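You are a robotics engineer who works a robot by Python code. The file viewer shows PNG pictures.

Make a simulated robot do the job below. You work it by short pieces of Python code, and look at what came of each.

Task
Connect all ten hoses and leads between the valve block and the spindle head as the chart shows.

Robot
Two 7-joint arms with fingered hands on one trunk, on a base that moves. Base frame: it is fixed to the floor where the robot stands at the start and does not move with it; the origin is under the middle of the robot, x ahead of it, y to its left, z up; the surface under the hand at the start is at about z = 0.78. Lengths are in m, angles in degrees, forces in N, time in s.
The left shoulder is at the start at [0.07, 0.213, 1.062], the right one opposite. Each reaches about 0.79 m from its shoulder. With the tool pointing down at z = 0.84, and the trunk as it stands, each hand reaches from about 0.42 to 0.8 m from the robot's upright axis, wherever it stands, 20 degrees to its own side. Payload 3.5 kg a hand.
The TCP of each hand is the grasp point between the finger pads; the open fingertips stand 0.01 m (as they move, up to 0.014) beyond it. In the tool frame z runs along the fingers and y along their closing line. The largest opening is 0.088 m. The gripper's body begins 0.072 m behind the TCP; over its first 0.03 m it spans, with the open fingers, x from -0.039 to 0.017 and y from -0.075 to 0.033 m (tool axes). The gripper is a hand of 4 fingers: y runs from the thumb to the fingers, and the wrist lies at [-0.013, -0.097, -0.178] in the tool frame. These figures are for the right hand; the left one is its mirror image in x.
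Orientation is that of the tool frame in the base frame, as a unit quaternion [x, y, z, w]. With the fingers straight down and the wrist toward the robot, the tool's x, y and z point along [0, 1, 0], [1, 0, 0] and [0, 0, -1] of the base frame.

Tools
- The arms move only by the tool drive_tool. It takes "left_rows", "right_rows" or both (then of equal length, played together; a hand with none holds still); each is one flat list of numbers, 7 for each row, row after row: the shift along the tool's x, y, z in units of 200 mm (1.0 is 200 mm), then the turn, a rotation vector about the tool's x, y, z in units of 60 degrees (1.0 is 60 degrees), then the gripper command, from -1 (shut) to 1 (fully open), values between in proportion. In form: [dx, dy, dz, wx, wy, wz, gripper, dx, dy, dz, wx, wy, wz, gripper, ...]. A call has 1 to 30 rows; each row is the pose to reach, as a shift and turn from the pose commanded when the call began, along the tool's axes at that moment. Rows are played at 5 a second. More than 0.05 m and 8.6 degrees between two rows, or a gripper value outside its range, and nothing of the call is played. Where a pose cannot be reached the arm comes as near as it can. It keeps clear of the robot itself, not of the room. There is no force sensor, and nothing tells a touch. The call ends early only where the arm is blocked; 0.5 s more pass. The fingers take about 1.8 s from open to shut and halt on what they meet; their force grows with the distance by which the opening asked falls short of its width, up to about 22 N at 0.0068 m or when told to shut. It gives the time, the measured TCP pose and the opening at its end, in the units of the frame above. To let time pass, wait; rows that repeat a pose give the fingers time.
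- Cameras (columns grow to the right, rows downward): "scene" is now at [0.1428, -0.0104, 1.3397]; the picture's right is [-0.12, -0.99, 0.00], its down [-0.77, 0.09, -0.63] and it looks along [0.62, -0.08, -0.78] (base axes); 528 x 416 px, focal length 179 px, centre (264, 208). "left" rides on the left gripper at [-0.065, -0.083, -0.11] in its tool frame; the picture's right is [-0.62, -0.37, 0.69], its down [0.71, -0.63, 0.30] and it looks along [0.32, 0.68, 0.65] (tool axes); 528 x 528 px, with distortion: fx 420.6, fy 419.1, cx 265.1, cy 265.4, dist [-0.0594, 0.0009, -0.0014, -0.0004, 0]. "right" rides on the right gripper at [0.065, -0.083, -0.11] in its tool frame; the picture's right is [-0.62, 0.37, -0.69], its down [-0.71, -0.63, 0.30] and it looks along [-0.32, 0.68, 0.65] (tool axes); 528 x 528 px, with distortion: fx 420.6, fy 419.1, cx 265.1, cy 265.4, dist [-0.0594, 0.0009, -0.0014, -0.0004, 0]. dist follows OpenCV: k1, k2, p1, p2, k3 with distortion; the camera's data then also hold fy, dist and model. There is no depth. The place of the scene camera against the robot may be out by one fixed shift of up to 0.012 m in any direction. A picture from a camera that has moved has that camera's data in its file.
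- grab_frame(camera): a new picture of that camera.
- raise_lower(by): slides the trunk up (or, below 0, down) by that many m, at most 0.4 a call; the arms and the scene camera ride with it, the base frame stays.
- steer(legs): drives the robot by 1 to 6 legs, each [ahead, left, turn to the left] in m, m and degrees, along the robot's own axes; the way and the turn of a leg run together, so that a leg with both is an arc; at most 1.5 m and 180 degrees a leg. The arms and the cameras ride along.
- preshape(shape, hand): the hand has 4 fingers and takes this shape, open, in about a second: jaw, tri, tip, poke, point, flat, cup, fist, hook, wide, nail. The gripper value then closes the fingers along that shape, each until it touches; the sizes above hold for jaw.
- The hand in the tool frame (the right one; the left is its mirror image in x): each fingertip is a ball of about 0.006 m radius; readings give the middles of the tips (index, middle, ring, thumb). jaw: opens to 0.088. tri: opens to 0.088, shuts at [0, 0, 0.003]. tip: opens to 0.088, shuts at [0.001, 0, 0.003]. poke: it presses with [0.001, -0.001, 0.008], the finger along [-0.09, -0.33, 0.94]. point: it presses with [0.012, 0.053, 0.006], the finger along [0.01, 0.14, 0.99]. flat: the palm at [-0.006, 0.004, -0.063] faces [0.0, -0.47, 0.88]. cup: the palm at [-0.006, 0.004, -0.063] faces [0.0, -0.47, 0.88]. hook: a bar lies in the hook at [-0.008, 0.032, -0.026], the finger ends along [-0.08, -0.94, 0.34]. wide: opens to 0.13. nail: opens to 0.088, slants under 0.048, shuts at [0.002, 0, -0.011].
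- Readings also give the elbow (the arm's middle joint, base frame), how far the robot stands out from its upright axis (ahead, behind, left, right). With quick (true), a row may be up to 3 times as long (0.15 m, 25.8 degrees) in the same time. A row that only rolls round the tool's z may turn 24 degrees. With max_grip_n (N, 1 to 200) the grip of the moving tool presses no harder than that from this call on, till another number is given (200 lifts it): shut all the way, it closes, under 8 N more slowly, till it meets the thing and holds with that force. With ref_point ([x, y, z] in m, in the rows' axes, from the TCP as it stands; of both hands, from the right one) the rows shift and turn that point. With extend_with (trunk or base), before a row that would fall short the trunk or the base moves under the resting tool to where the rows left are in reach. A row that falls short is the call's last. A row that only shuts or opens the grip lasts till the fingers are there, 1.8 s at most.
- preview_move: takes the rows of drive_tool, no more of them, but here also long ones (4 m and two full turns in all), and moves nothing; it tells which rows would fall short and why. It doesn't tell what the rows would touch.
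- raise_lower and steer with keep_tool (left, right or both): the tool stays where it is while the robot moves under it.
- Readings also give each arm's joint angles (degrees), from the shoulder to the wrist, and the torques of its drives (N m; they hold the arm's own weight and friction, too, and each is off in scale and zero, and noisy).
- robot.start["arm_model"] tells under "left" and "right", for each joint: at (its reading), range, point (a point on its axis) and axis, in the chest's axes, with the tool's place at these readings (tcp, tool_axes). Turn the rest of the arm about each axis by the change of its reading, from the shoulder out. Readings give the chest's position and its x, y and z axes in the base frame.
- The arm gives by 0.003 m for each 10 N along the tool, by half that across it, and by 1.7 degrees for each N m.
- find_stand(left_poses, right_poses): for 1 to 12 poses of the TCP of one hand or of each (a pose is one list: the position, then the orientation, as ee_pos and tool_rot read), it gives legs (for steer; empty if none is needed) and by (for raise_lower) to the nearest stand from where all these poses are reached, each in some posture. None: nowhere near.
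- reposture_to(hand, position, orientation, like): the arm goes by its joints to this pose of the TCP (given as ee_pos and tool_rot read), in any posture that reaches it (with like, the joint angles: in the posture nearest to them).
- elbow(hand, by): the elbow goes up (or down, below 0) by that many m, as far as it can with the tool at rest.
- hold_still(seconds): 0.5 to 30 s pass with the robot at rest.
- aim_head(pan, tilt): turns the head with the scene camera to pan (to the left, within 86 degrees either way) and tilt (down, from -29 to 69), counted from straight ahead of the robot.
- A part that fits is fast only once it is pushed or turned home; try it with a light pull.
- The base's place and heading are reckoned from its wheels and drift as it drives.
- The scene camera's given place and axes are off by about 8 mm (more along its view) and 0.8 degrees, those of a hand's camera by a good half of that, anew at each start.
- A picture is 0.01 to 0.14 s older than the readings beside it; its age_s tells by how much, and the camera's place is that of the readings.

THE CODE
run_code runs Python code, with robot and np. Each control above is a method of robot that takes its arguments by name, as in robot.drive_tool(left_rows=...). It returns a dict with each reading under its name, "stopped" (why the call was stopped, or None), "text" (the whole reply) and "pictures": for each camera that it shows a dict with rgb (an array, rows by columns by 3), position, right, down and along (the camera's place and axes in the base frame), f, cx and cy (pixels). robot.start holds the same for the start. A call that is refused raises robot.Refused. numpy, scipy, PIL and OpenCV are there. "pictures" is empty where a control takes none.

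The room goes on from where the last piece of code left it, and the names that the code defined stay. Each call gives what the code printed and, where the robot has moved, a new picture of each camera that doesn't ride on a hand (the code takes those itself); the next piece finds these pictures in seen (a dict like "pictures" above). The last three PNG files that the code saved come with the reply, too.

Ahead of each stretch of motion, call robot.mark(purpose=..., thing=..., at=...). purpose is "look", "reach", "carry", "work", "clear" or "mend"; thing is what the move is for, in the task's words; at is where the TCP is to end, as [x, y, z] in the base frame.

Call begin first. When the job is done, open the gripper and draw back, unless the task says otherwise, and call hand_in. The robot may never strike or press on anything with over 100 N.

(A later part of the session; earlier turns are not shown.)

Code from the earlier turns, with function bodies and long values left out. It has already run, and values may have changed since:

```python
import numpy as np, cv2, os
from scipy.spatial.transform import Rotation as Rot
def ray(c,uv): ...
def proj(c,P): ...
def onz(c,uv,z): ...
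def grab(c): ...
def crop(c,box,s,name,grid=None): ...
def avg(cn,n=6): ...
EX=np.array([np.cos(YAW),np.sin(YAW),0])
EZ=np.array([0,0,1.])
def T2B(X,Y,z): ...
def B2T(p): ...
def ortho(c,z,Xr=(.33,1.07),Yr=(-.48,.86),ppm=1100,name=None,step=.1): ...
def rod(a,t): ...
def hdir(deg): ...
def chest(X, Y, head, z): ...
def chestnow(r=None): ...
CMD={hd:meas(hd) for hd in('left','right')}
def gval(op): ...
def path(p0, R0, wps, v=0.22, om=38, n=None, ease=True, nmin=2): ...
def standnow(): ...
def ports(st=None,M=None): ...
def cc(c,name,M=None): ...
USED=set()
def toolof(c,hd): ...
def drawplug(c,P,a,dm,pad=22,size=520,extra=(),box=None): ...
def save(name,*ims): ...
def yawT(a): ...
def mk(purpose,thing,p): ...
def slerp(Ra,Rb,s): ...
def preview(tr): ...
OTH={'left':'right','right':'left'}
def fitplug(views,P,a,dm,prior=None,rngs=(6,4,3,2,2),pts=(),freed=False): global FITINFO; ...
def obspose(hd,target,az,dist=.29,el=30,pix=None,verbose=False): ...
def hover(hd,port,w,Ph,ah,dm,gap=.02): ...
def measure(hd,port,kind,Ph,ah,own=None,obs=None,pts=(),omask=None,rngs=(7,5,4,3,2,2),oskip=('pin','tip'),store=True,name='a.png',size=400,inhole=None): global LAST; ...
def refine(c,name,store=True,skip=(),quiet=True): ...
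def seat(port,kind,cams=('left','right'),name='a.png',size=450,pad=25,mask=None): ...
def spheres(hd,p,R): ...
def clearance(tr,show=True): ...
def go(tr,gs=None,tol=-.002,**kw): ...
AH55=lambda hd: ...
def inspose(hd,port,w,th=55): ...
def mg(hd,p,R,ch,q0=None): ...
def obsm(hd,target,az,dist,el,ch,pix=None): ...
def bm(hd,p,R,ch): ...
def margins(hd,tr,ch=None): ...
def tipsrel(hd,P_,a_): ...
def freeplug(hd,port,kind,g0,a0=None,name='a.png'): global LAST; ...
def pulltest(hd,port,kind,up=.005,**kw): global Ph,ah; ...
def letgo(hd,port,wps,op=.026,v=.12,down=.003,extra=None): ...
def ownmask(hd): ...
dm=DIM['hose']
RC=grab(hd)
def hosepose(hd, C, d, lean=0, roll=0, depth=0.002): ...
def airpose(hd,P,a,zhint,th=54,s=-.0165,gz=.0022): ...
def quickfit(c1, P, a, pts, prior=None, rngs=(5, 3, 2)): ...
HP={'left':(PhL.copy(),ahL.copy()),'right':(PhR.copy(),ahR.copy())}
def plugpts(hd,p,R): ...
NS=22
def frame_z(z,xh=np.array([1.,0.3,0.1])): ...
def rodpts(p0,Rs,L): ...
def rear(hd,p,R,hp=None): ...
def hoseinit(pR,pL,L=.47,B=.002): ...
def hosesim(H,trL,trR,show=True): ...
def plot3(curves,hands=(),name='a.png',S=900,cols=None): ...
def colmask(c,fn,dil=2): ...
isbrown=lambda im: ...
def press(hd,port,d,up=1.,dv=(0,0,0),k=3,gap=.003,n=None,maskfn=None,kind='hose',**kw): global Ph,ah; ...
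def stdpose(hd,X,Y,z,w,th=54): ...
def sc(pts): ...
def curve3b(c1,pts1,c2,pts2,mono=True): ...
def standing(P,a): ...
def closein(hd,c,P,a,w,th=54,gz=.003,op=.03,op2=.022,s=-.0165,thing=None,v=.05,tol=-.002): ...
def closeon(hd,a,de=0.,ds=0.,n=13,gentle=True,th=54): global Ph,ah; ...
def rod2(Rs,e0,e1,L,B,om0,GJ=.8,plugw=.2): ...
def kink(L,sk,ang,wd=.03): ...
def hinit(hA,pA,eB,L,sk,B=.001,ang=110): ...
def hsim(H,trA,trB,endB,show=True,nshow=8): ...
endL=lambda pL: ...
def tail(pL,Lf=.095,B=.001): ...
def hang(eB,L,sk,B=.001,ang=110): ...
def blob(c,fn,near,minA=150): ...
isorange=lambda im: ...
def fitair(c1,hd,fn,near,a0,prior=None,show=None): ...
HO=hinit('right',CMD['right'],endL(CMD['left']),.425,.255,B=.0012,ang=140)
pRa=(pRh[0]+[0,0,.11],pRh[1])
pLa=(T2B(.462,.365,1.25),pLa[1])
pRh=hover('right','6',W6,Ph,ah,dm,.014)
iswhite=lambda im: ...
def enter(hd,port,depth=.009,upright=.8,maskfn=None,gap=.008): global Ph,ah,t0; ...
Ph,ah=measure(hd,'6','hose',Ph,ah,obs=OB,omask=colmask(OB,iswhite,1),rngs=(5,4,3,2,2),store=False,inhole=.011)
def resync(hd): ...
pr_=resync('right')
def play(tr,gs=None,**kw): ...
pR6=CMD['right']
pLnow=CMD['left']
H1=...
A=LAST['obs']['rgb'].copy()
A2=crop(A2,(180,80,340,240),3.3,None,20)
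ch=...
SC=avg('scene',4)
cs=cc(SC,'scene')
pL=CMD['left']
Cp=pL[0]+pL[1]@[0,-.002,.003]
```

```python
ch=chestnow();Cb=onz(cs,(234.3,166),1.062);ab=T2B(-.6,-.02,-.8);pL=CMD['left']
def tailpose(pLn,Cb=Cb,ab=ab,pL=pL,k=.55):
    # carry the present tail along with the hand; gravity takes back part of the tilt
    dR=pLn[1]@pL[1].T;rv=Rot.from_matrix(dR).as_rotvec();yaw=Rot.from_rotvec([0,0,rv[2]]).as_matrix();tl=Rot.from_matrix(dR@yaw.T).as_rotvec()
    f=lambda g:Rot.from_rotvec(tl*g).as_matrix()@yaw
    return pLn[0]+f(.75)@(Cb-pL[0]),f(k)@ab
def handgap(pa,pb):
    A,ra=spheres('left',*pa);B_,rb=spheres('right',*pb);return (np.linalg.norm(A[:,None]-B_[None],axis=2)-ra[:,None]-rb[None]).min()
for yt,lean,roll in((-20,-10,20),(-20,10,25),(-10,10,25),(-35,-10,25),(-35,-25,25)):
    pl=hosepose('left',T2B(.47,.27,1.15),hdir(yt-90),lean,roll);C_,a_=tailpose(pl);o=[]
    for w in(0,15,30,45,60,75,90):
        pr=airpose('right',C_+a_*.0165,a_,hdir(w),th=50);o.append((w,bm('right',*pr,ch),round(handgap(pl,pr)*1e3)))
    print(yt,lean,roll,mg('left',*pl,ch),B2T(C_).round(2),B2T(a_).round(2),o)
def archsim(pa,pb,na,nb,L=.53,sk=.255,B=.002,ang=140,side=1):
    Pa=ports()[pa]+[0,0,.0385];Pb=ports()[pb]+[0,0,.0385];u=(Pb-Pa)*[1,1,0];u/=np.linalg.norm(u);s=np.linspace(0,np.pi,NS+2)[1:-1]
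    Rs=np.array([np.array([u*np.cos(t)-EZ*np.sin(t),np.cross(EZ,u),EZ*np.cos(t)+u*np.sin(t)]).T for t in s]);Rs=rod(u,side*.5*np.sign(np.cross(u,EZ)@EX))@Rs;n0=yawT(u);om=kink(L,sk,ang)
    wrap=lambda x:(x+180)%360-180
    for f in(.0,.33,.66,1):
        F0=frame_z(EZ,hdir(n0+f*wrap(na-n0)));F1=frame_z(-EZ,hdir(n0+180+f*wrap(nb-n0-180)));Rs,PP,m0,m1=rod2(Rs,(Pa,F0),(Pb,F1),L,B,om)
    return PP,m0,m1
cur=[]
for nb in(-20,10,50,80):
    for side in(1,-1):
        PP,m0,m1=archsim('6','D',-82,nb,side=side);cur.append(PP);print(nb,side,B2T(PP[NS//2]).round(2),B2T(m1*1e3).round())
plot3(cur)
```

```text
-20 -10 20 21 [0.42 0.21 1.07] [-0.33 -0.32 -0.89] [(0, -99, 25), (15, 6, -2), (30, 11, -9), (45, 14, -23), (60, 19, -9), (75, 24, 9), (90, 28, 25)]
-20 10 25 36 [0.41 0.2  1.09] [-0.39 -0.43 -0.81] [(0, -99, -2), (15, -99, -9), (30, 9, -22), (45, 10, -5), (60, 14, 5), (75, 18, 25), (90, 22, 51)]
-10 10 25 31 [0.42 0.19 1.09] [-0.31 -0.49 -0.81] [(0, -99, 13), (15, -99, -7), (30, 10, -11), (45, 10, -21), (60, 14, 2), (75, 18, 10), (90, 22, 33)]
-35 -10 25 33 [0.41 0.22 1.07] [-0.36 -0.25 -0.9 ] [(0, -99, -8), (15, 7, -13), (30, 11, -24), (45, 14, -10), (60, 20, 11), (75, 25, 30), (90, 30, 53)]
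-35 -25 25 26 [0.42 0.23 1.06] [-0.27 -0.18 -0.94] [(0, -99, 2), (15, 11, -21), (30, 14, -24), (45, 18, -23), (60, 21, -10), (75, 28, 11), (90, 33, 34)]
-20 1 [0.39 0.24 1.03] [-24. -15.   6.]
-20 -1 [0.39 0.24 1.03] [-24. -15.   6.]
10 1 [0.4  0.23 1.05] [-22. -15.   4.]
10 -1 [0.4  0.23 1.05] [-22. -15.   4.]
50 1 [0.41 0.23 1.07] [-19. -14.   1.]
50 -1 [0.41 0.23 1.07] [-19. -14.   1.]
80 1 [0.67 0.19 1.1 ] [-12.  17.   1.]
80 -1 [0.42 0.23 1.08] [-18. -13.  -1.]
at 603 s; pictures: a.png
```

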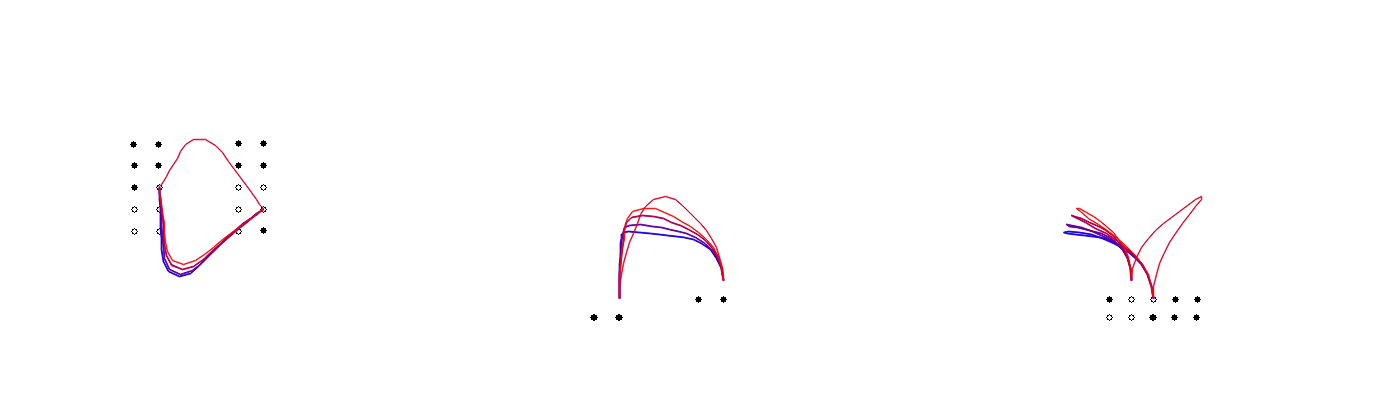

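```python
pl=hosepose('left',T2B(.48,.275,1.15),hdir(-25-90),-3,25);C_,a_=tailpose(pl);print(B2T(C_),B2T(a_),mg('left',*pl,ch))
WH=88;pg,Rg=airpose('right',C_+a_*.0165,a_,hdir(WH),th=50);e_=np.cross(a_,Rg[:,1]);e_*=np.sign(e_@Rg[:,2]);pp=pg-e_*.045
p1,R1_=CMD['right'];p1=p1-[0,0,.004];w_=hdir(yawT(R1_[:,2]))
trR=[(p1,R1_)]*2+path(p1,R1_,[(p1+[0,0,.022]-w_*.022,R1_),(p1+[0,0,.10]-w_*.08,slerp(R1_,Rg,.25)),(T2B(.455,.145,1.06),slerp(R1_,Rg,.8)),(pp,Rg)],v=.11)
n=len(trR);print(n,B2T(pp));trL=[CMD['left']]*(n-11)+path(*CMD['left'],[pl],n=15)
g=[]
for i in range(len(trL)):
    a,b=trL[i],trR[min(i,n-1)];C2,a2=tailpose(a);S_,r_=spheres('right',*b);T_=np.array([C2+a2*s for s in(-.03,0,.03)]);g.append((round(handgap(a,b)*1e3),round(((np.linalg.norm(T_[:,None]-S_[None],axis=2)-r_).min()-.007)*1e3)))
print(g,margins('right',trR));assert preview({'left':trL,'right':trR})
```

```text
[0.4234 0.2144 1.0782] [-0.3507 -0.3446 -0.871 ] 31
18 [0.4286 0.171  1.0948]
[(100, 89), (100, 89), (98, 91), (93, 89), (88, 85), (85, 86), (86, 91), (91, 98), (98, 103), (107, 112), (119, 123), (132, 136), (143, 141), (149, 134), (149, 123), (140, 101), (124, 80), (113, 65), (103, 54), (90, 43), (80, 34), (77, 31)] [39, 40, 39, 38, 37, 37, 37, 36, 34, 33, 31, 30, 28, 27, 26, 26, 24, 24]
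at 603 s; pictures: scene
```

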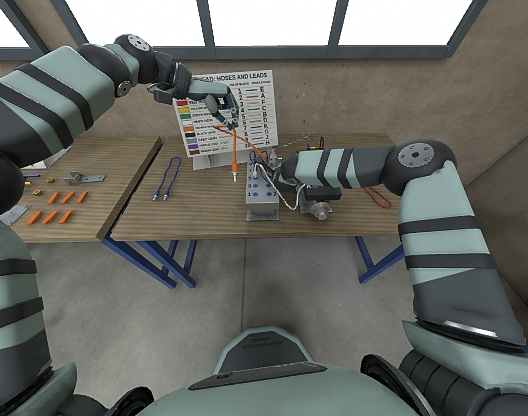

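```python
USED.add('6');mk('clear','orange hose plug in port 6',trR[6][0])
r=play({'right':trR[:7]},{'right':[gval(.024)]})
V=seat('6','hose');save('b.png',*[v['rgb'] for v in V])
CUR='white';seat('5','hose',name='c.png');CUR='orange'
```

```text
l:2,3,4,A,E 0.8mm/0.1px r:3,4 1.6mm/0.1px 6 nut gap 1.0 tilt [0.7 1.1] [49, 32]
l:2,3,4,A,E 0.7mm/0.1px r:3,4 1.5mm/0.1px 5 nut gap 0.7 tilt [-0. -0.] [49, 46]
at 606 s; pictures: scene, a.png, b.png, c.png
```

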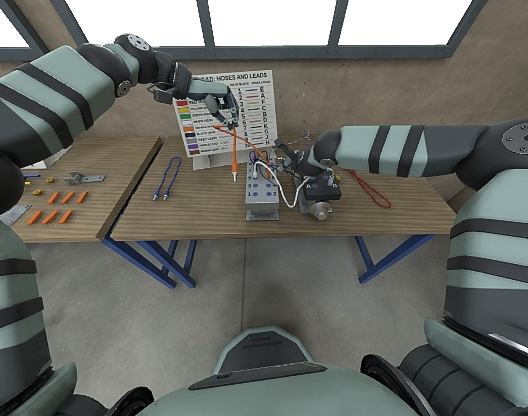

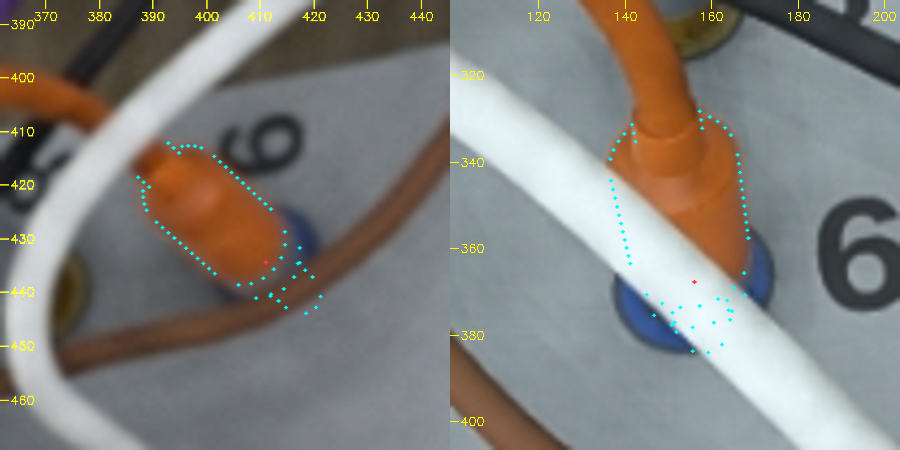

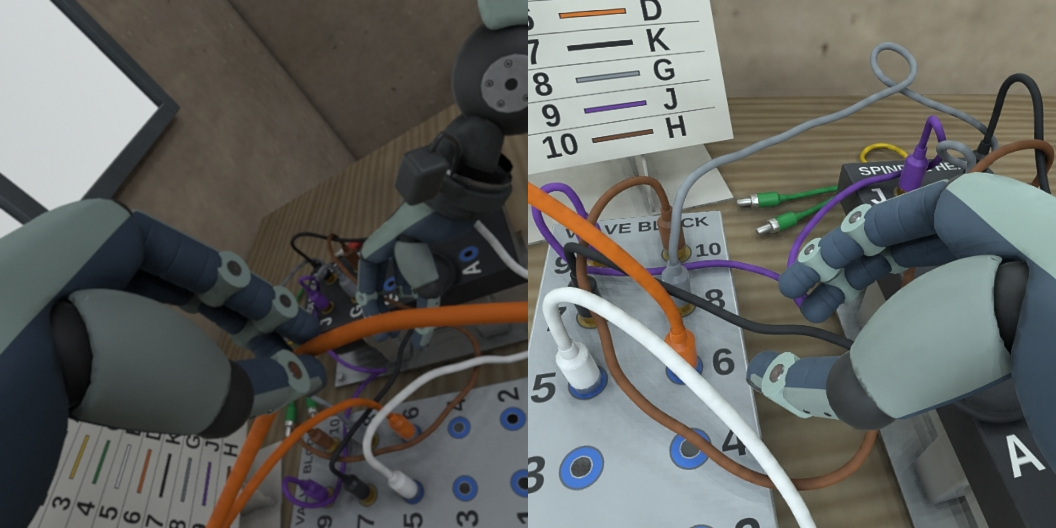

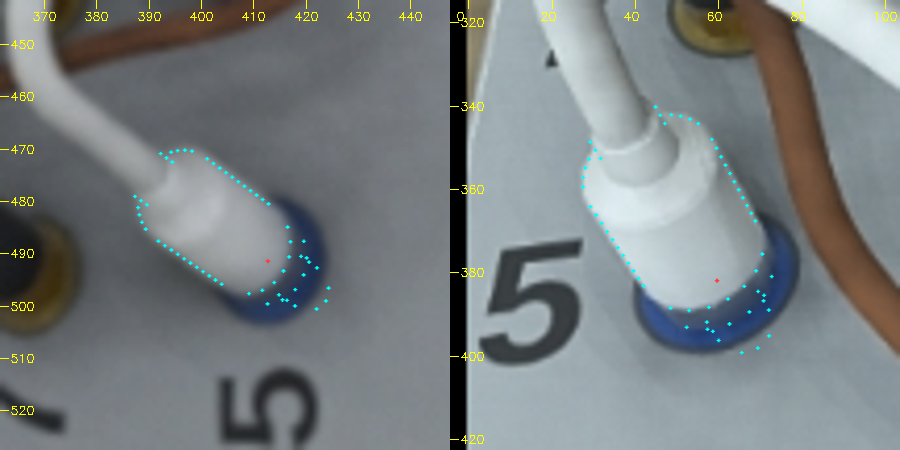

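```python
mk('reach','orange hose, second plug',pp)
r=play({'left':trL[7:],'right':trR[7:]},{'right':[gval(.03)]})
FRS=[grab('right') for i in range(5)];LC=grab('left')
save('a.png',FRS[-1]['rgb'],LC['rgb'])
for f in FRS:print(blob(f,isorange,(200,300)))
```

```text
(array([159.9129, 340.6481]), np.float32(20.772097))
(array([159.8737, 340.7193]), np.float32(20.772097))
(array([159.8951, 340.6329]), np.float32(20.772097))
(array([159.8697, 340.6514]), np.float32(20.772097))
(array([159.8737, 340.6035]), np.float32(20.772097))
at 610 s; pictures: scene, a.png
```

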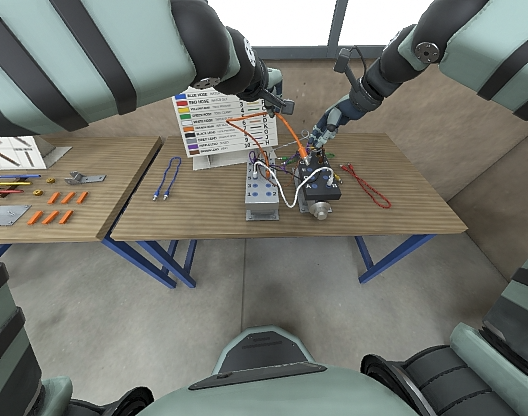

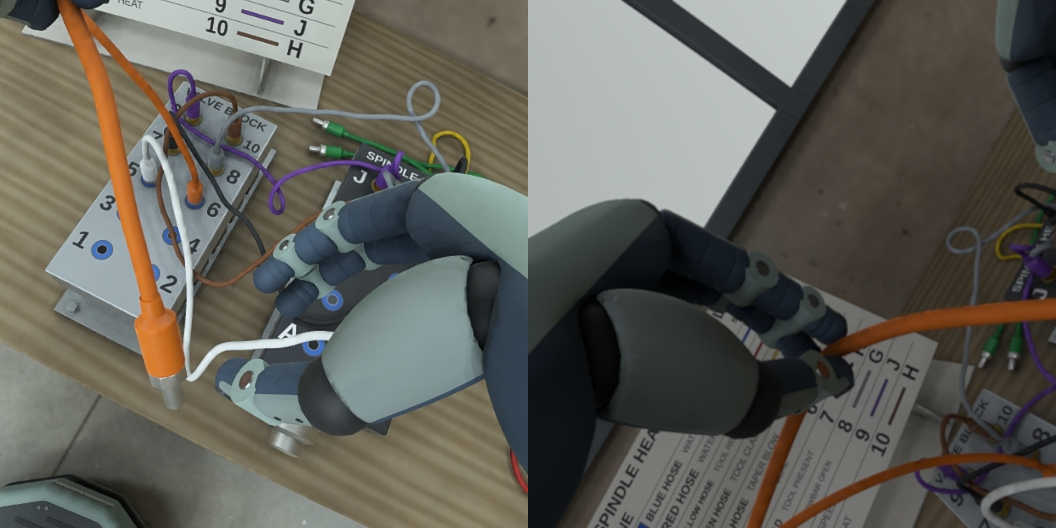

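```python
RCm=avg('right',3);SC=avg('scene',4);c1=refine(RCm,'right',False);cs=refine(SC,'scene',False)
u,r_=blob(c1,isorange,(160,340));o,v=ray(c1,u);C0=o+v/(v@c1['along'])*420*.0072/r_
P1,a1=quickfit(c1,C0+a_*.0165,a_,[(-.0275,(154,320)),(-.006,(165,366)),(.0125,(174,400))])
P2,a2=fitplug([(c1,ownmask('right'),['tip'])],P1,a1,dm,None,rngs=(6,4,3,2,2),pts=[(c1,.0125,np.array([174.,400.]),1.)]);print(B2T(P2),B2T(a2),FITINFO)
P3,a3=fitplug([(c1,ownmask('right'),['tip']),(cs,None,['pin','tip','nut'])],P2,a2,dm,None,rngs=(3,2,2),pts=[(c1,.0125,np.array([174.,400.]),1.)]);print(B2T(P3),B2T(a3),FITINFO)
save('a.png',drawplug(c1,P2,a2,dm,15,500),drawplug(cs,P2,a2,dm,8,400),drawplug(cs,P3,a3,dm,8,400))
```

```text
r:1,A,C 0.3mm/0.2px s:1,2,4,A 0.4mm/0.1px [0.3994 0.1945 1.0726] [-0.519 -0.438 -0.734] [32]
[0.3995 0.1947 1.0712] [-0.528  -0.4457 -0.7229] [31, 43]
at 610 s; pictures: a.png
```

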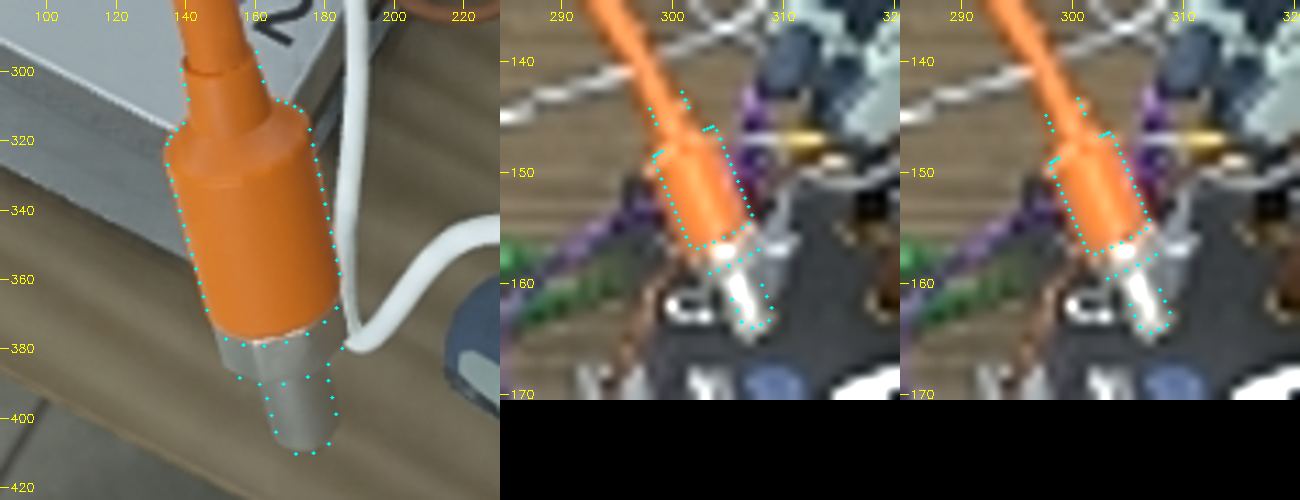

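```python
PB,aB=P3,a3;ch=chestnow()
for w in(60,75,90,105,120):
    pr=airpose('right',PB,aB,hdir(w),th=50,gz=.0035,s=-.016);print(w,mg('right',*pr,ch),bm('right',*pr,ch),round(handgap(CMD['left'],pr)*1e3),round(np.degrees(Rot.from_matrix(CMD['right'][1].T@pr[1]).magnitude())),B2T(pr[1][:,2]).round(2))
```

```text
60 15 15 4 28 [-0.18  0.29 -0.94]
75 20 20 31 16 [-0.38  0.38 -0.85]
90 25 25 44 16 [-0.54  0.4  -0.74]
105 30 31 50 25 [-0.67  0.38 -0.63]
120 22 23 57 35 [-0.77  0.34 -0.53]
at 610 s; pictures: none, as the robot has not moved
```

```python
hd='right';c0=cc(RCm,'right')
# express the plug in the same (unrefined) camera frame that rel() uses
P2,a2=fitplug([(c0,ownmask('right'),['tip'])],PB,aB,dm,lambda P,a:np.r_[(P-PB)@c0['along']/.0007,(a-aB)/.02],rngs=(3,2,2));print(B2T(P2-PB))
P4,a4=closein('right',RCm,P2,a2,80,th=50,gz=.0035,s=-.016,thing='orange hose, second plug')
pt,Rt=toolof(RC,'right');print('by the earlier fit:');tipsrel('right',Rt.T@(P2-pt),Rt.T@a2)
```

```text
[ 0.0005 -0.0003  0.0005]
rows 7 near: {}
right T [0.4097 0.2019 1.0848] err mm [-0.6  0.3 -0.5] deg 0.31 open 0.0217 q [146.3, 18.6, 43.6, 73.5, 62.1, -56.9, -9.3] elb [0.15 0.03 1.29]
moved [-0.4  1.   3. ] theta 51.1 ay -0.0 [26]
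index s -19.7 e 5.3 y 17.7 r 18.4
middle s -8.6 e -3.4 y 17.6 r 17.9
thumb s -15.8 e -0.1 y -9.8 r 9.8
by the earlier fit:
index s -22.1 e 5.1 y 15.6 r 16.4
middle s -11.1 e -3.7 y 15.5 r 15.9
thumb s -18.3 e -0.4 y -11.9 r 11.9
at 613 s; pictures: scene, a.png
```

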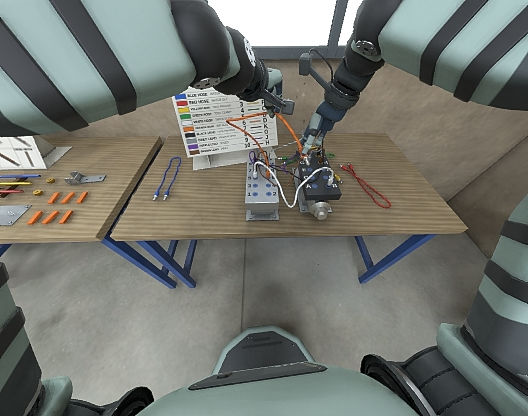

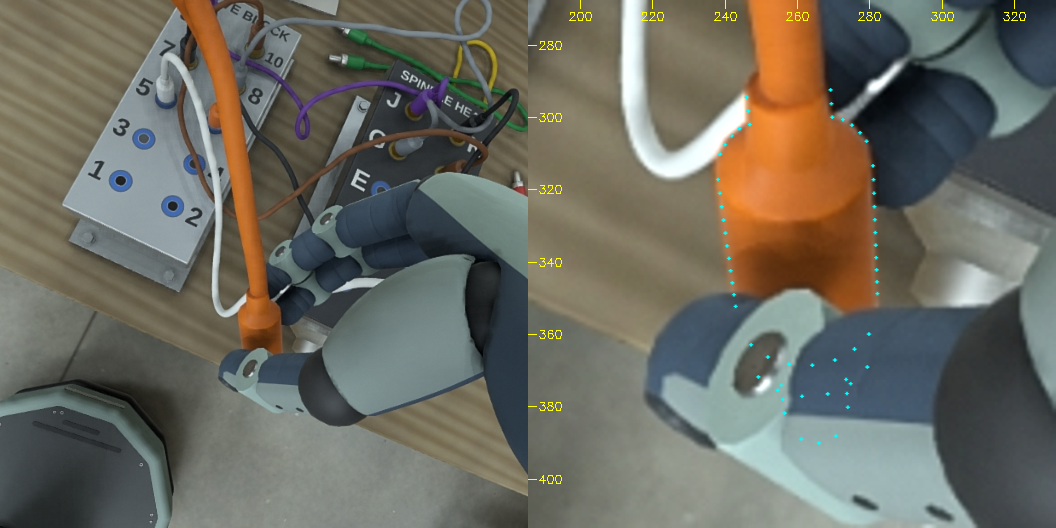

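```python
closeon('right',a2,de=.0004,ds=.0015,gentle=True,n=16,th=50)
```

```text
axis at grip [ 2.6 -0.1 -1.3] theta 47.2 [28]
opening 0.0083
index s -18.0 e 5.7 y 10.6 r 12.0
middle s -7.5 e -4.6 y 10.1 r 11.1
thumb s -14.2 e 0.8 y -10.3 r 10.3
at 616 s; pictures: scene, a.png
```

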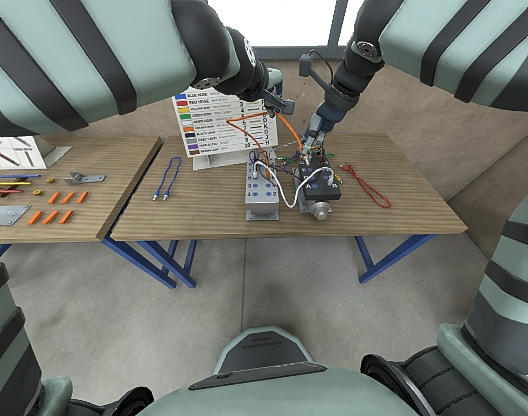

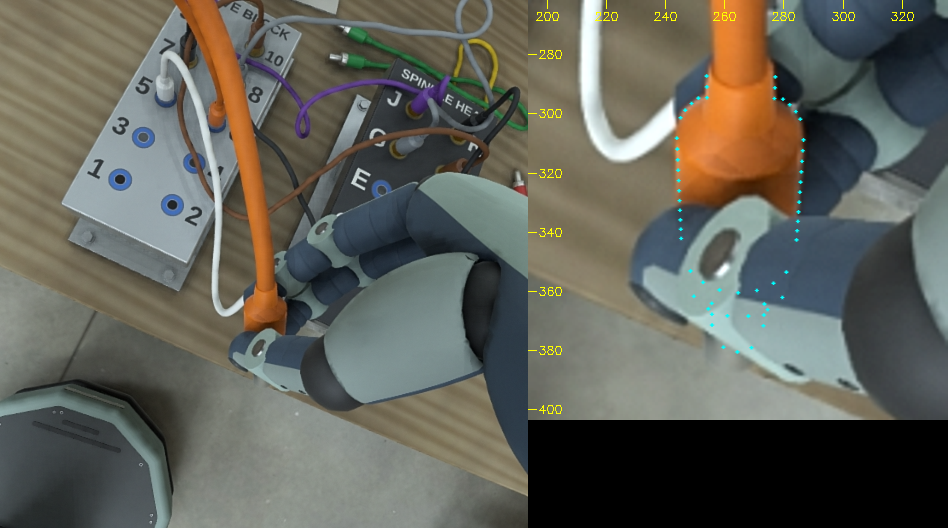

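```python
def fullinit(port,na,hB,pB,via,L=.53,sk=.255,B=.002,ang=140,nb=None):
    # rod from a seated plug to a held plug, started along the given way points
    Pa=ports()[port]+[0,0,.0385];pb,db=rear(hB,*pB);W=np.vstack([Pa,Pa+[0,0,.03],via,pb+db*.03,pb]);t=np.r_[0,np.cumsum(np.linalg.norm(np.diff(W,axis=0),axis=1))]
    from scipy.interpolate import CubicSpline
    PP=CubicSpline(t,W)(np.linspace(0,t[-1],NS+1));T=np.diff(PP,axis=0);T/=np.linalg.norm(T,axis=1)[:,None];F=F0=frame_z(EZ,hdir(na));Rs=[]
    for tt in list(T)+[-db]:F=Rot.align_vectors([tt],[F[:,2]])[0].as_matrix()@F;Rs.append(F)
    F1=Rs[-1];Rs=np.array(Rs[:-1])
    if nb is not None:
        Ft=frame_z(-db,nb);an=Rot.from_matrix(F1.T@Ft).as_rotvec()[2];print('twist',round(np.degrees(an)),'len',round(t[-1],3));Rs=np.array([R_@rod(EZ,an*(i+.5)/NS) for i,R_ in enumerate(Rs)]);F1=Ft
    return dict(Rs=Rs,e0=(Pa,F0),fB=pB[1].T@F1,L=L,B=B,om=kink(L,sk,ang),hB=hB,hp=HP[hB])
def fsim(H,trB,trO=None,nshow=8):
    H=dict(H);out=[];log=[];hB=H['hB'];N=max(len(trB),len(trO or []))
    for i in range(N):
        pB=trB[min(i,len(trB)-1)];H['Rs'],PP,m0,m1=rod2(H['Rs'],H['e0'],(rear(hB,*pB,H['hp'])[0],pB[1]@H['fB']),H['L'],H['B'],H['om']);d=[]
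        for hd_,pp,sl in((hB,pB,slice(0,-1)),)+(((OTH[hB],trO[min(i,len(trO)-1)],slice(0,None)),) if trO else ()):
            C,r_=spheres(hd_,*pp);d.append(round(((np.linalg.norm(PP[sl,None]-C[None],axis=2)-r_).min()-.0035)*1e3))
        out.append(PP);log.append((i,(pB[1].T@m1*1e3).round().astype(int).tolist(),d,B2T(PP[NS//2]).round(2)))
    for l in log[::max(1,N//nshow)]+[log[-1]]:print(l)
    return H,out
pL=CMD['left'];Cp=pL[0]+pL[1]@[0,-.002,.003]
HF=fullinit('6',-82,'right',CMD['right'],[T2B(.58,.33,1.02),T2B(.56,.41,1.09),Cp],nb=pL[1][:,1])
WD=95;pRh=hover('right','D',WD,*HP['right'],dm,.018);ch=chestnow();Q=ports()['D']+[0,0,.015]
pLo=obspose('left',Q,130,.38,42,pix=(395,260));print(B2T(pLo[0]),mg('left',*pLo,ch))
trR=[CMD['right']]*2+path(*CMD['right'],[(T2B(.48,.11,1.075),slerp(CMD['right'][1],pRh[1],.6)),(pRh[0]+T2B(0,-.008,.06),pRh[1]),pRh],v=.14)
trL=[pL]*2+path(*pL,[(pL[0]-pL[1][:,2]*.045,pL[1]),(T2B(.42,.27,1.15),slerp(pL[1],pLo[1],.6)),pLo],n=len(trR)-2)
print(len(trR),margins('right',trR),margins('left',trL));H2,out=fsim(HF,trR,trL);clearance({'left':trL,'right':trR})
plot3(out[::2]+[out[-1]],[('left',*trL[-1]),('right',*trR[-1])])
```

```text
twist 20 len 0.514
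[0.4305 0.2431 1.0449] 43
14 [22, 22, 22, 23, 25, 28, 32, 35, 39, 45, 51, 54, 57, 58] [31, 31, 32, 31, 30, 31, 32, 33, 35, 37, 41, 43, 43, 43]
(0, [14, -26, 7], [32, 6], array([0.52, 0.43, 1.08]))
(1, [14, -26, 7], [32, 6], array([0.52, 0.43, 1.08]))
(2, [14, -26, 7], [32, 18], array([0.52, 0.43, 1.09]))
(3, [15, -26, 7], [32, 46], array([0.53, 0.41, 1.1 ]))
(4, [15, -26, 6], [32, 56], array([0.54, 0.39, 1.12]))
(5, [16, -27, 6], [32, 65], array([0.54, 0.37, 1.13]))
(6, [16, -28, 6], [32, 71], array([0.54, 0.35, 1.14]))
(7, [14, -30, 3], [32, 63], array([0.52, 0.33, 1.14]))
(8, [9, -33, -2], [33, 36], array([0.48, 0.31, 1.13]))
(9, [4, -34, -7], [33, 31], array([0.44, 0.27, 1.1 ]))
(10, [1, -34, -11], [33, 31], array([0.42, 0.26, 1.07]))
(11, [-1, -32, -12], [33, 13], array([0.41, 0.25, 1.06]))
(12, [-2, -30, -13], [33, 4], array([0.4 , 0.25, 1.04]))
(13, [-3, -30, -13], [33, 6], array([0.4 , 0.25, 1.04]))
(13, [-3, -30, -13], [33, 6], array([0.4 , 0.25, 1.04]))
rows 14 near: {'r-plugs': (14, 13)}
at 616 s; pictures: a.png
```

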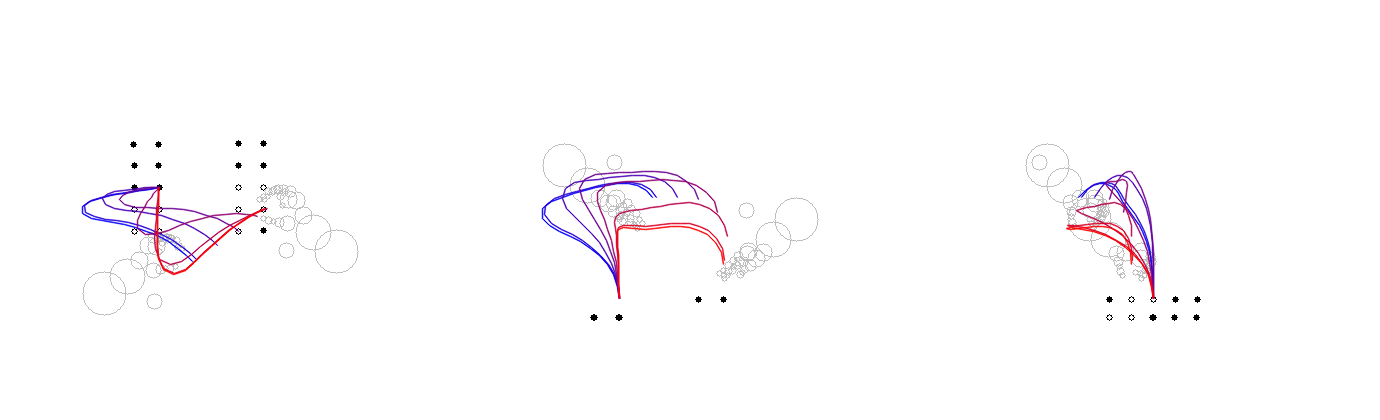

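```python
pLo=obspose('left',Q,132,.40,44,pix=(395,260));print(B2T(pLo[0]))
trL=[pL]*2+path(*pL,[(pL[0]-pL[1][:,2]*.045,pL[1]),(T2B(.41,.275,1.16),slerp(pL[1],pLo[1],.6)),pLo],n=len(trR)-2)
mk('carry','orange hose to port D',pRh[0]);hd='right';Ph,ah=HP['right']
r=go({'left':trL,'right':trR},{'left':[gval(.03)]},max_grip_n=19);print(r['right_opening'])
Ph,ah=measure('right','D','hose',Ph,ah,oskip=());tipsrel('right',Ph,ah);save('b.png',LAST['obs']['rgb'],LAST['own']['rgb'])
```

```text
[0.4221 0.2467 1.0684]
rows 14 near: {'r-plugs': (14, 13)}
0.0087
r:A,C,D,E 2.0mm/0.1px l:2,3,C,D,E,F 0.6mm/0.1px tip-port T mm [-2.1 -1.5 15.1] nut gap 30.6 tilt [-5.1  1.4] in hand [-12.4  -0.3  12.6] [-0.706 -0.072  0.705] [26, 42]
index s -19.9 e 6.3 y 7.3 r 9.6
middle s -10.9 e -4.2 y 9.7 r 10.6
thumb s -14.8 e 0.7 y -10.8 r 10.8
at 621 s; pictures: scene, a.png, b.png
```

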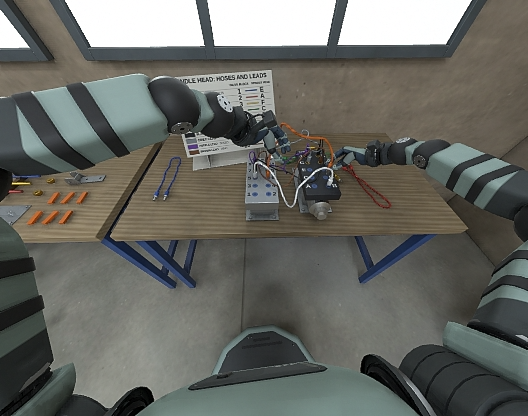

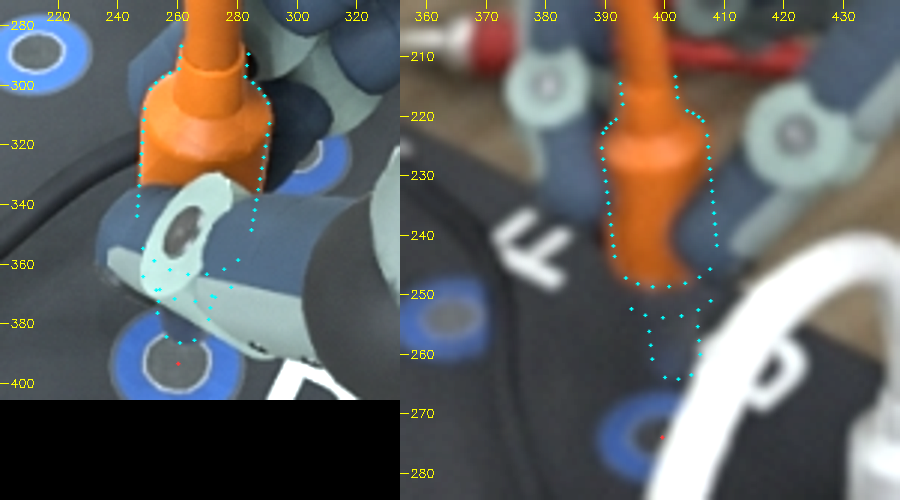

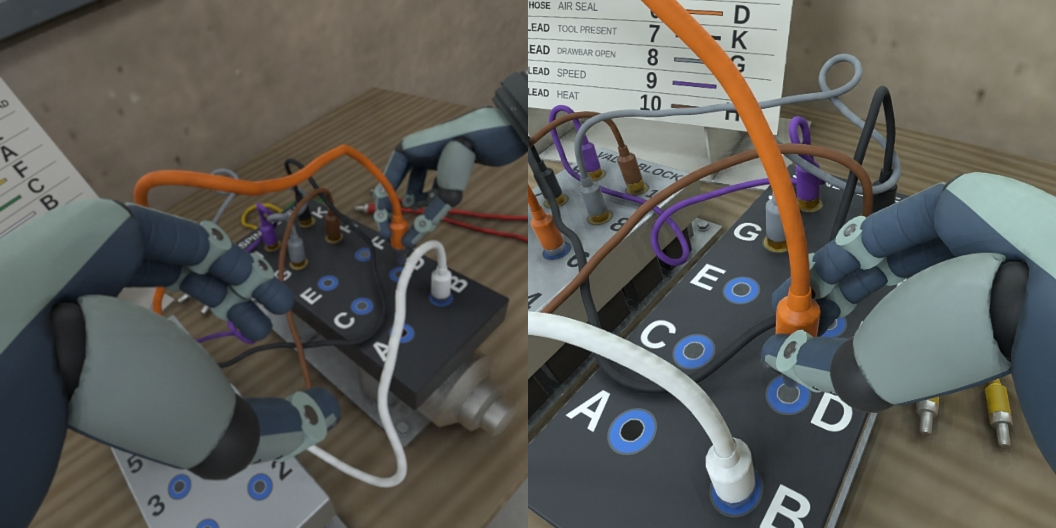

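```python
enter('right','D',depth=.007,upright=.8,maskfn=iswhite,gap=.009)
```

```text
F [-0.7  0.2  3.8] 0.0088
r:A,E 0.6mm/0.1px l:2,3,C,E,F 0.7mm/0.2px tip-port T mm [-0.2  0.2 -4.6] nut gap 10.9 tilt [-1.7  0.2] in hand [-12.3  -0.4  12.1] [-0.708 -0.086  0.701] [27, 20]
give [-0.1 -1.4  1.4]
index s -19.6 e 6.5 y 7.1 r 9.6
middle s -10.6 e -4.0 y 9.7 r 10.5
thumb s -14.1 e 0.9 y -10.9 r 10.9
at 623 s; pictures: scene, a.png
```

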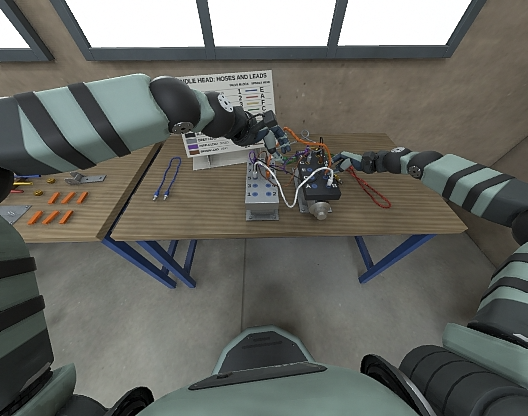

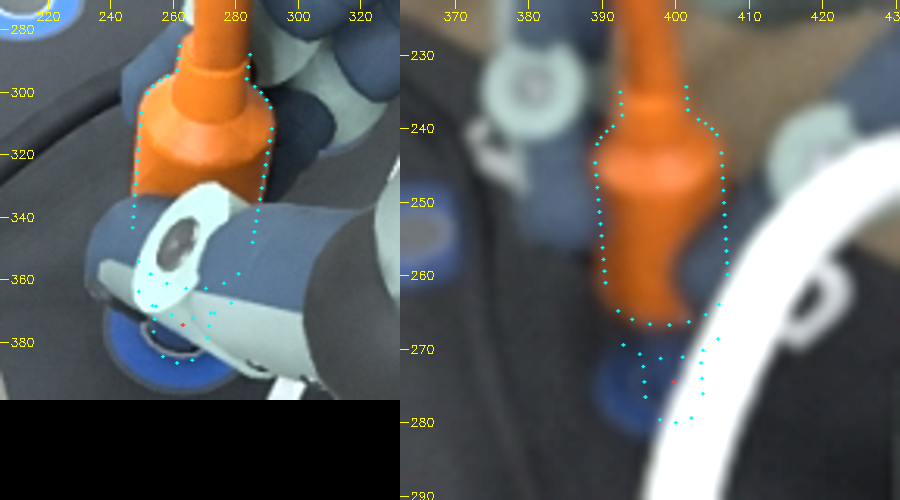

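```python
press('right','D',.010,up=.7,k=4,maskfn=iswhite,gap=.006)
g=LAST['P'][2]-LAST['Q'][2];tl=np.degrees(np.linalg.norm(LAST['a'][:2]))
if g<.009 and tl<3.5: press('right','D',.010,up=.7,k=4,maskfn=iswhite,gap=.0015,name='b.png')
```

```text
F [-0.9  1.   8.3] 0.0081
r:A,E 2.0mm/0.1px l:2,3,C,E,F 1.0mm/0.1px tip-port T mm [-0.3 -0.1 -9.4] nut gap 6.1 tilt [-1.2 -1. ] in hand [-11.2  -0.7  11.4] [-0.717 -0.106  0.689] [27, 19]
give [ 0.2 -1.5  5.4]
index s -19.9 e 8.5 y 7.5 r 11.4
middle s -9.5 e -4.4 y 9.9 r 10.9
thumb s -13.3 e 1.0 y -9.8 r 9.8
F [-3.9 -1.  15.3] 0.0083
r:A,E 1.5mm/0.1px l:2,3,C,E,F 0.9mm/0.2px tip-port T mm [ -0.2  -0.  -14.3] nut gap 1.2 tilt [-0.5 -0.5] in hand [-10.2  -1.   10.4] [-0.722 -0.118  0.682] [25, 16]
give [ 0.5 -1.6  9.1]
index s -19.7 e 7.2 y 8.3 r 11.0
middle s -8.4 e -4.4 y 11.0 r 11.8
thumb s -13.3 e 1.4 y -9.6 r 9.7
at 625 s; pictures: scene, a.png, b.png
```

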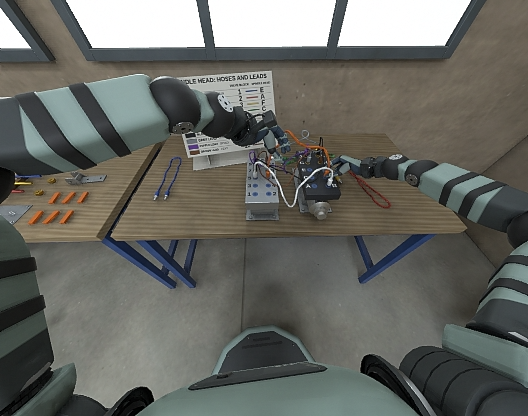

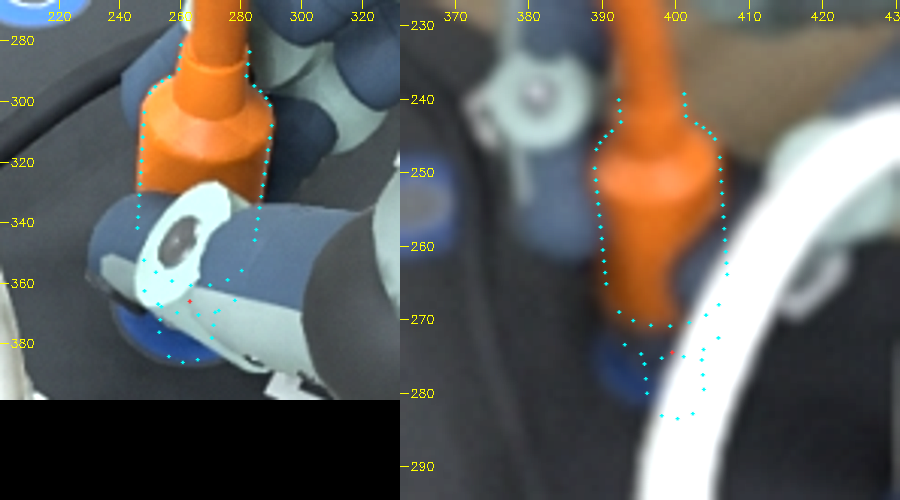

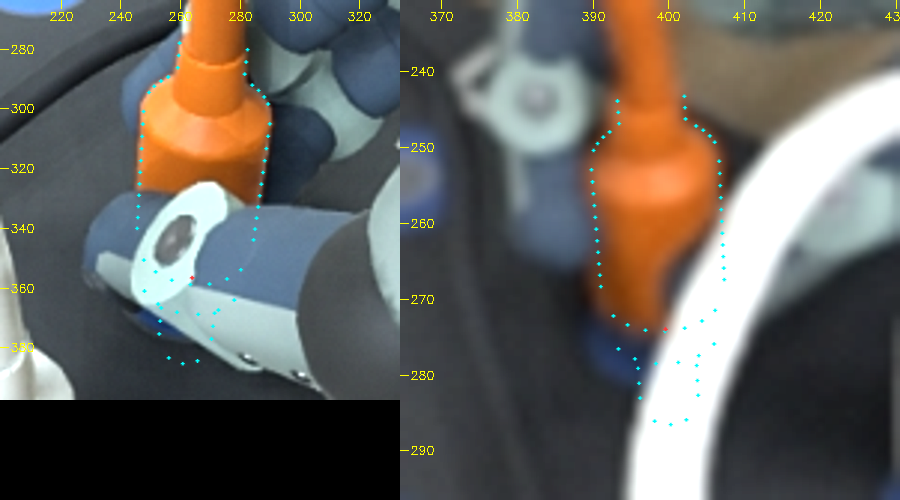

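```python
g=pulltest('right','D','hose',up=.005,omask=colmask(LAST['obs'],iswhite,1))
if g<.002:
    r=letgo('right','D',[(.012,.03),(.08,.085)],op=.024)
    V=seat('D','hose');save('b.png',*[v['rgb'] for v in V])
```

```text
pull F [-1.5  1.8 -1.7]
r:A,E 1.5mm/0.1px l:2,3,C,E,F 1.2mm/0.1px tip-port T mm [ -0.1   0.2 -14.1] nut gap 1.4 tilt [-0.3  0.7] in hand [-11.7  -0.7  11.9] [-0.705 -0.091  0.703] [27, 17]
l:2,3,C,E,F 1.1mm/0.2px r:C,E,F 0.5mm/0.2px D nut gap 1.1 tilt [ 0.1 -0.6] [40, 49]
at 628 s; pictures: scene, c.png, a.png, b.png
```

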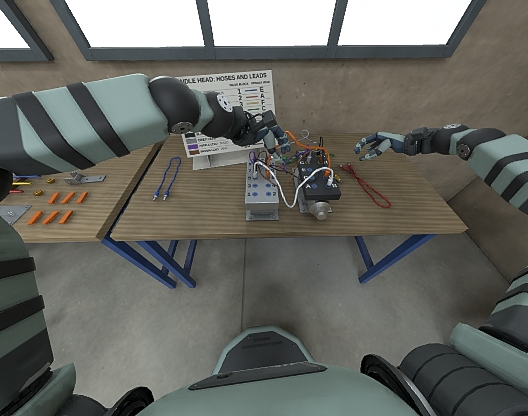

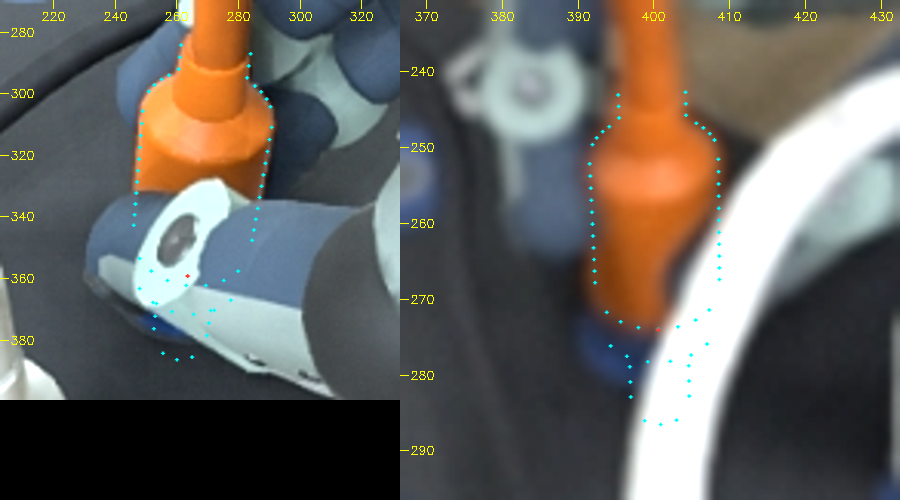

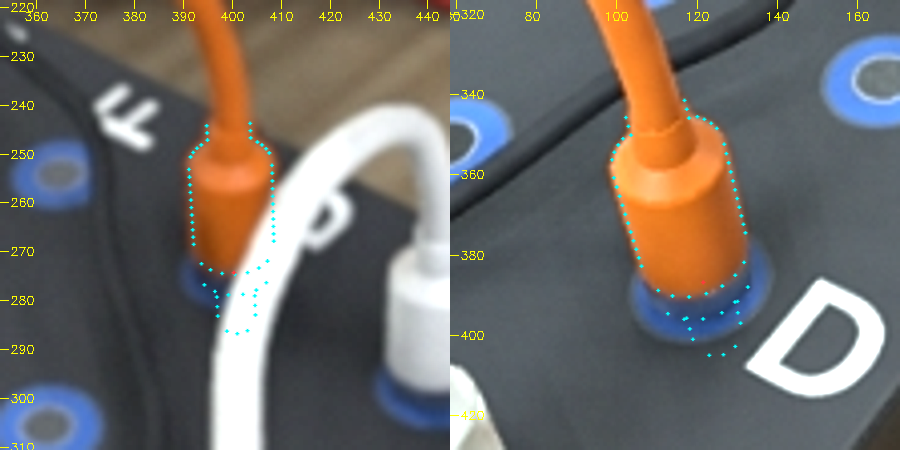

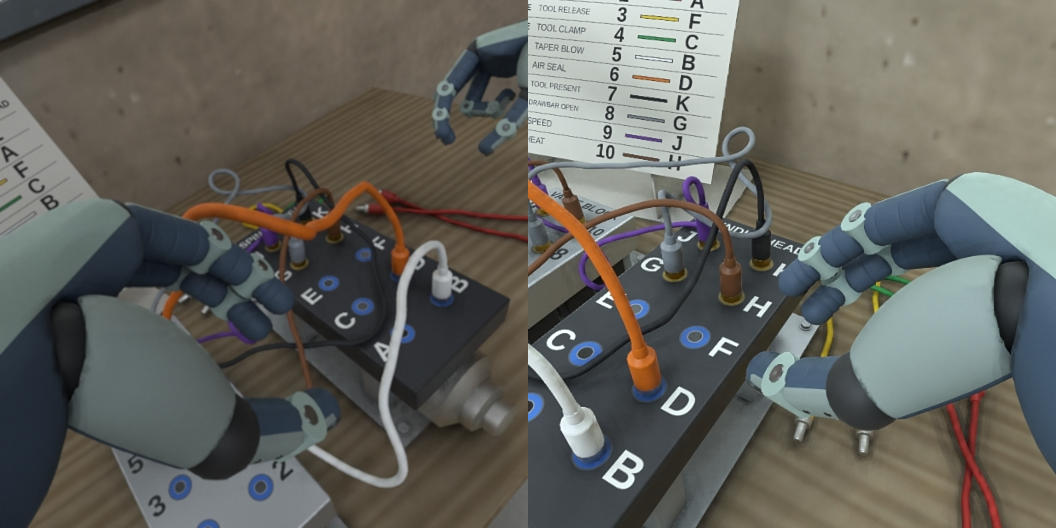

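```python
CUR='blue';SC=avg('scene',5);cs=refine(SC,'scene',False)
save('a.png',ortho(cs,.785,(.45,.95),(.55,.9),1600,None,.05))
Cc=T2B(.68,.745,.7845)
for st in[(.12,.55,30),(.12,.6,35),(.15,.5,40),(.1,.65,25),(.15,.6,45),(.15,.7,30)]:
    ch=chest(*st,1.06)
    print(st,[[bm('right',*hosepose('right',Cc,hdir(180),lean,roll),ch) for lean in(-15,0,15)] for roll in(-10,0,10)],'L',[bm('left',*stdpose('left',.58,.68,.815,w,50),ch) for w in(-10,10,30)],'top',[bm('right',*hosepose('right',T2B(.55,.65,1.17),hdir(y+90),25,-20),ch) for y in(30,50,70)])
p,R=hosepose('right',Cc,hdir(180),10,-10);print([B2T(R[:,i]).round(2) for i in range(3)])
```

```text
scene no rings (0.12, 0.55, 30) [[49, 51, 49], [46, 45, 43], [39, 38, 36]] L [-99, -99, -99] top [14, 25, 34]
(0.12, 0.6, 35) [[39, 49, 60], [40, 51, 57], [43, 50, 50]] L [-99, -99, -99] top [3, 13, 21]
(0.15, 0.5, 40) [[40, 49, 60], [43, 53, 53], [46, 46, 46]] L [-99, -99, -99] top [7, 17, 27]
(0.1, 0.65, 25) [[47, 56, 53], [48, 49, 47], [44, 42, 40]] L [-99, -99, -99] top [12, 22, 28]
(0.15, 0.6, 45) [[25, 36, 46], [26, 37, 47], [29, 39, 47]] L [5, -99, -99] top [-99, -99, 6]
(0.15, 0.7, 30) [[29, 40, 51], [29, 40, 50], [30, 40, 48]] L [-99, -99, -99] top [-99, 6, 11]
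[array([-0.98, -0.03,  0.17]), array([0.  , 0.98, 0.17]), array([-0.17,  0.17, -0.97])]
at 628 s; pictures: a.png
```

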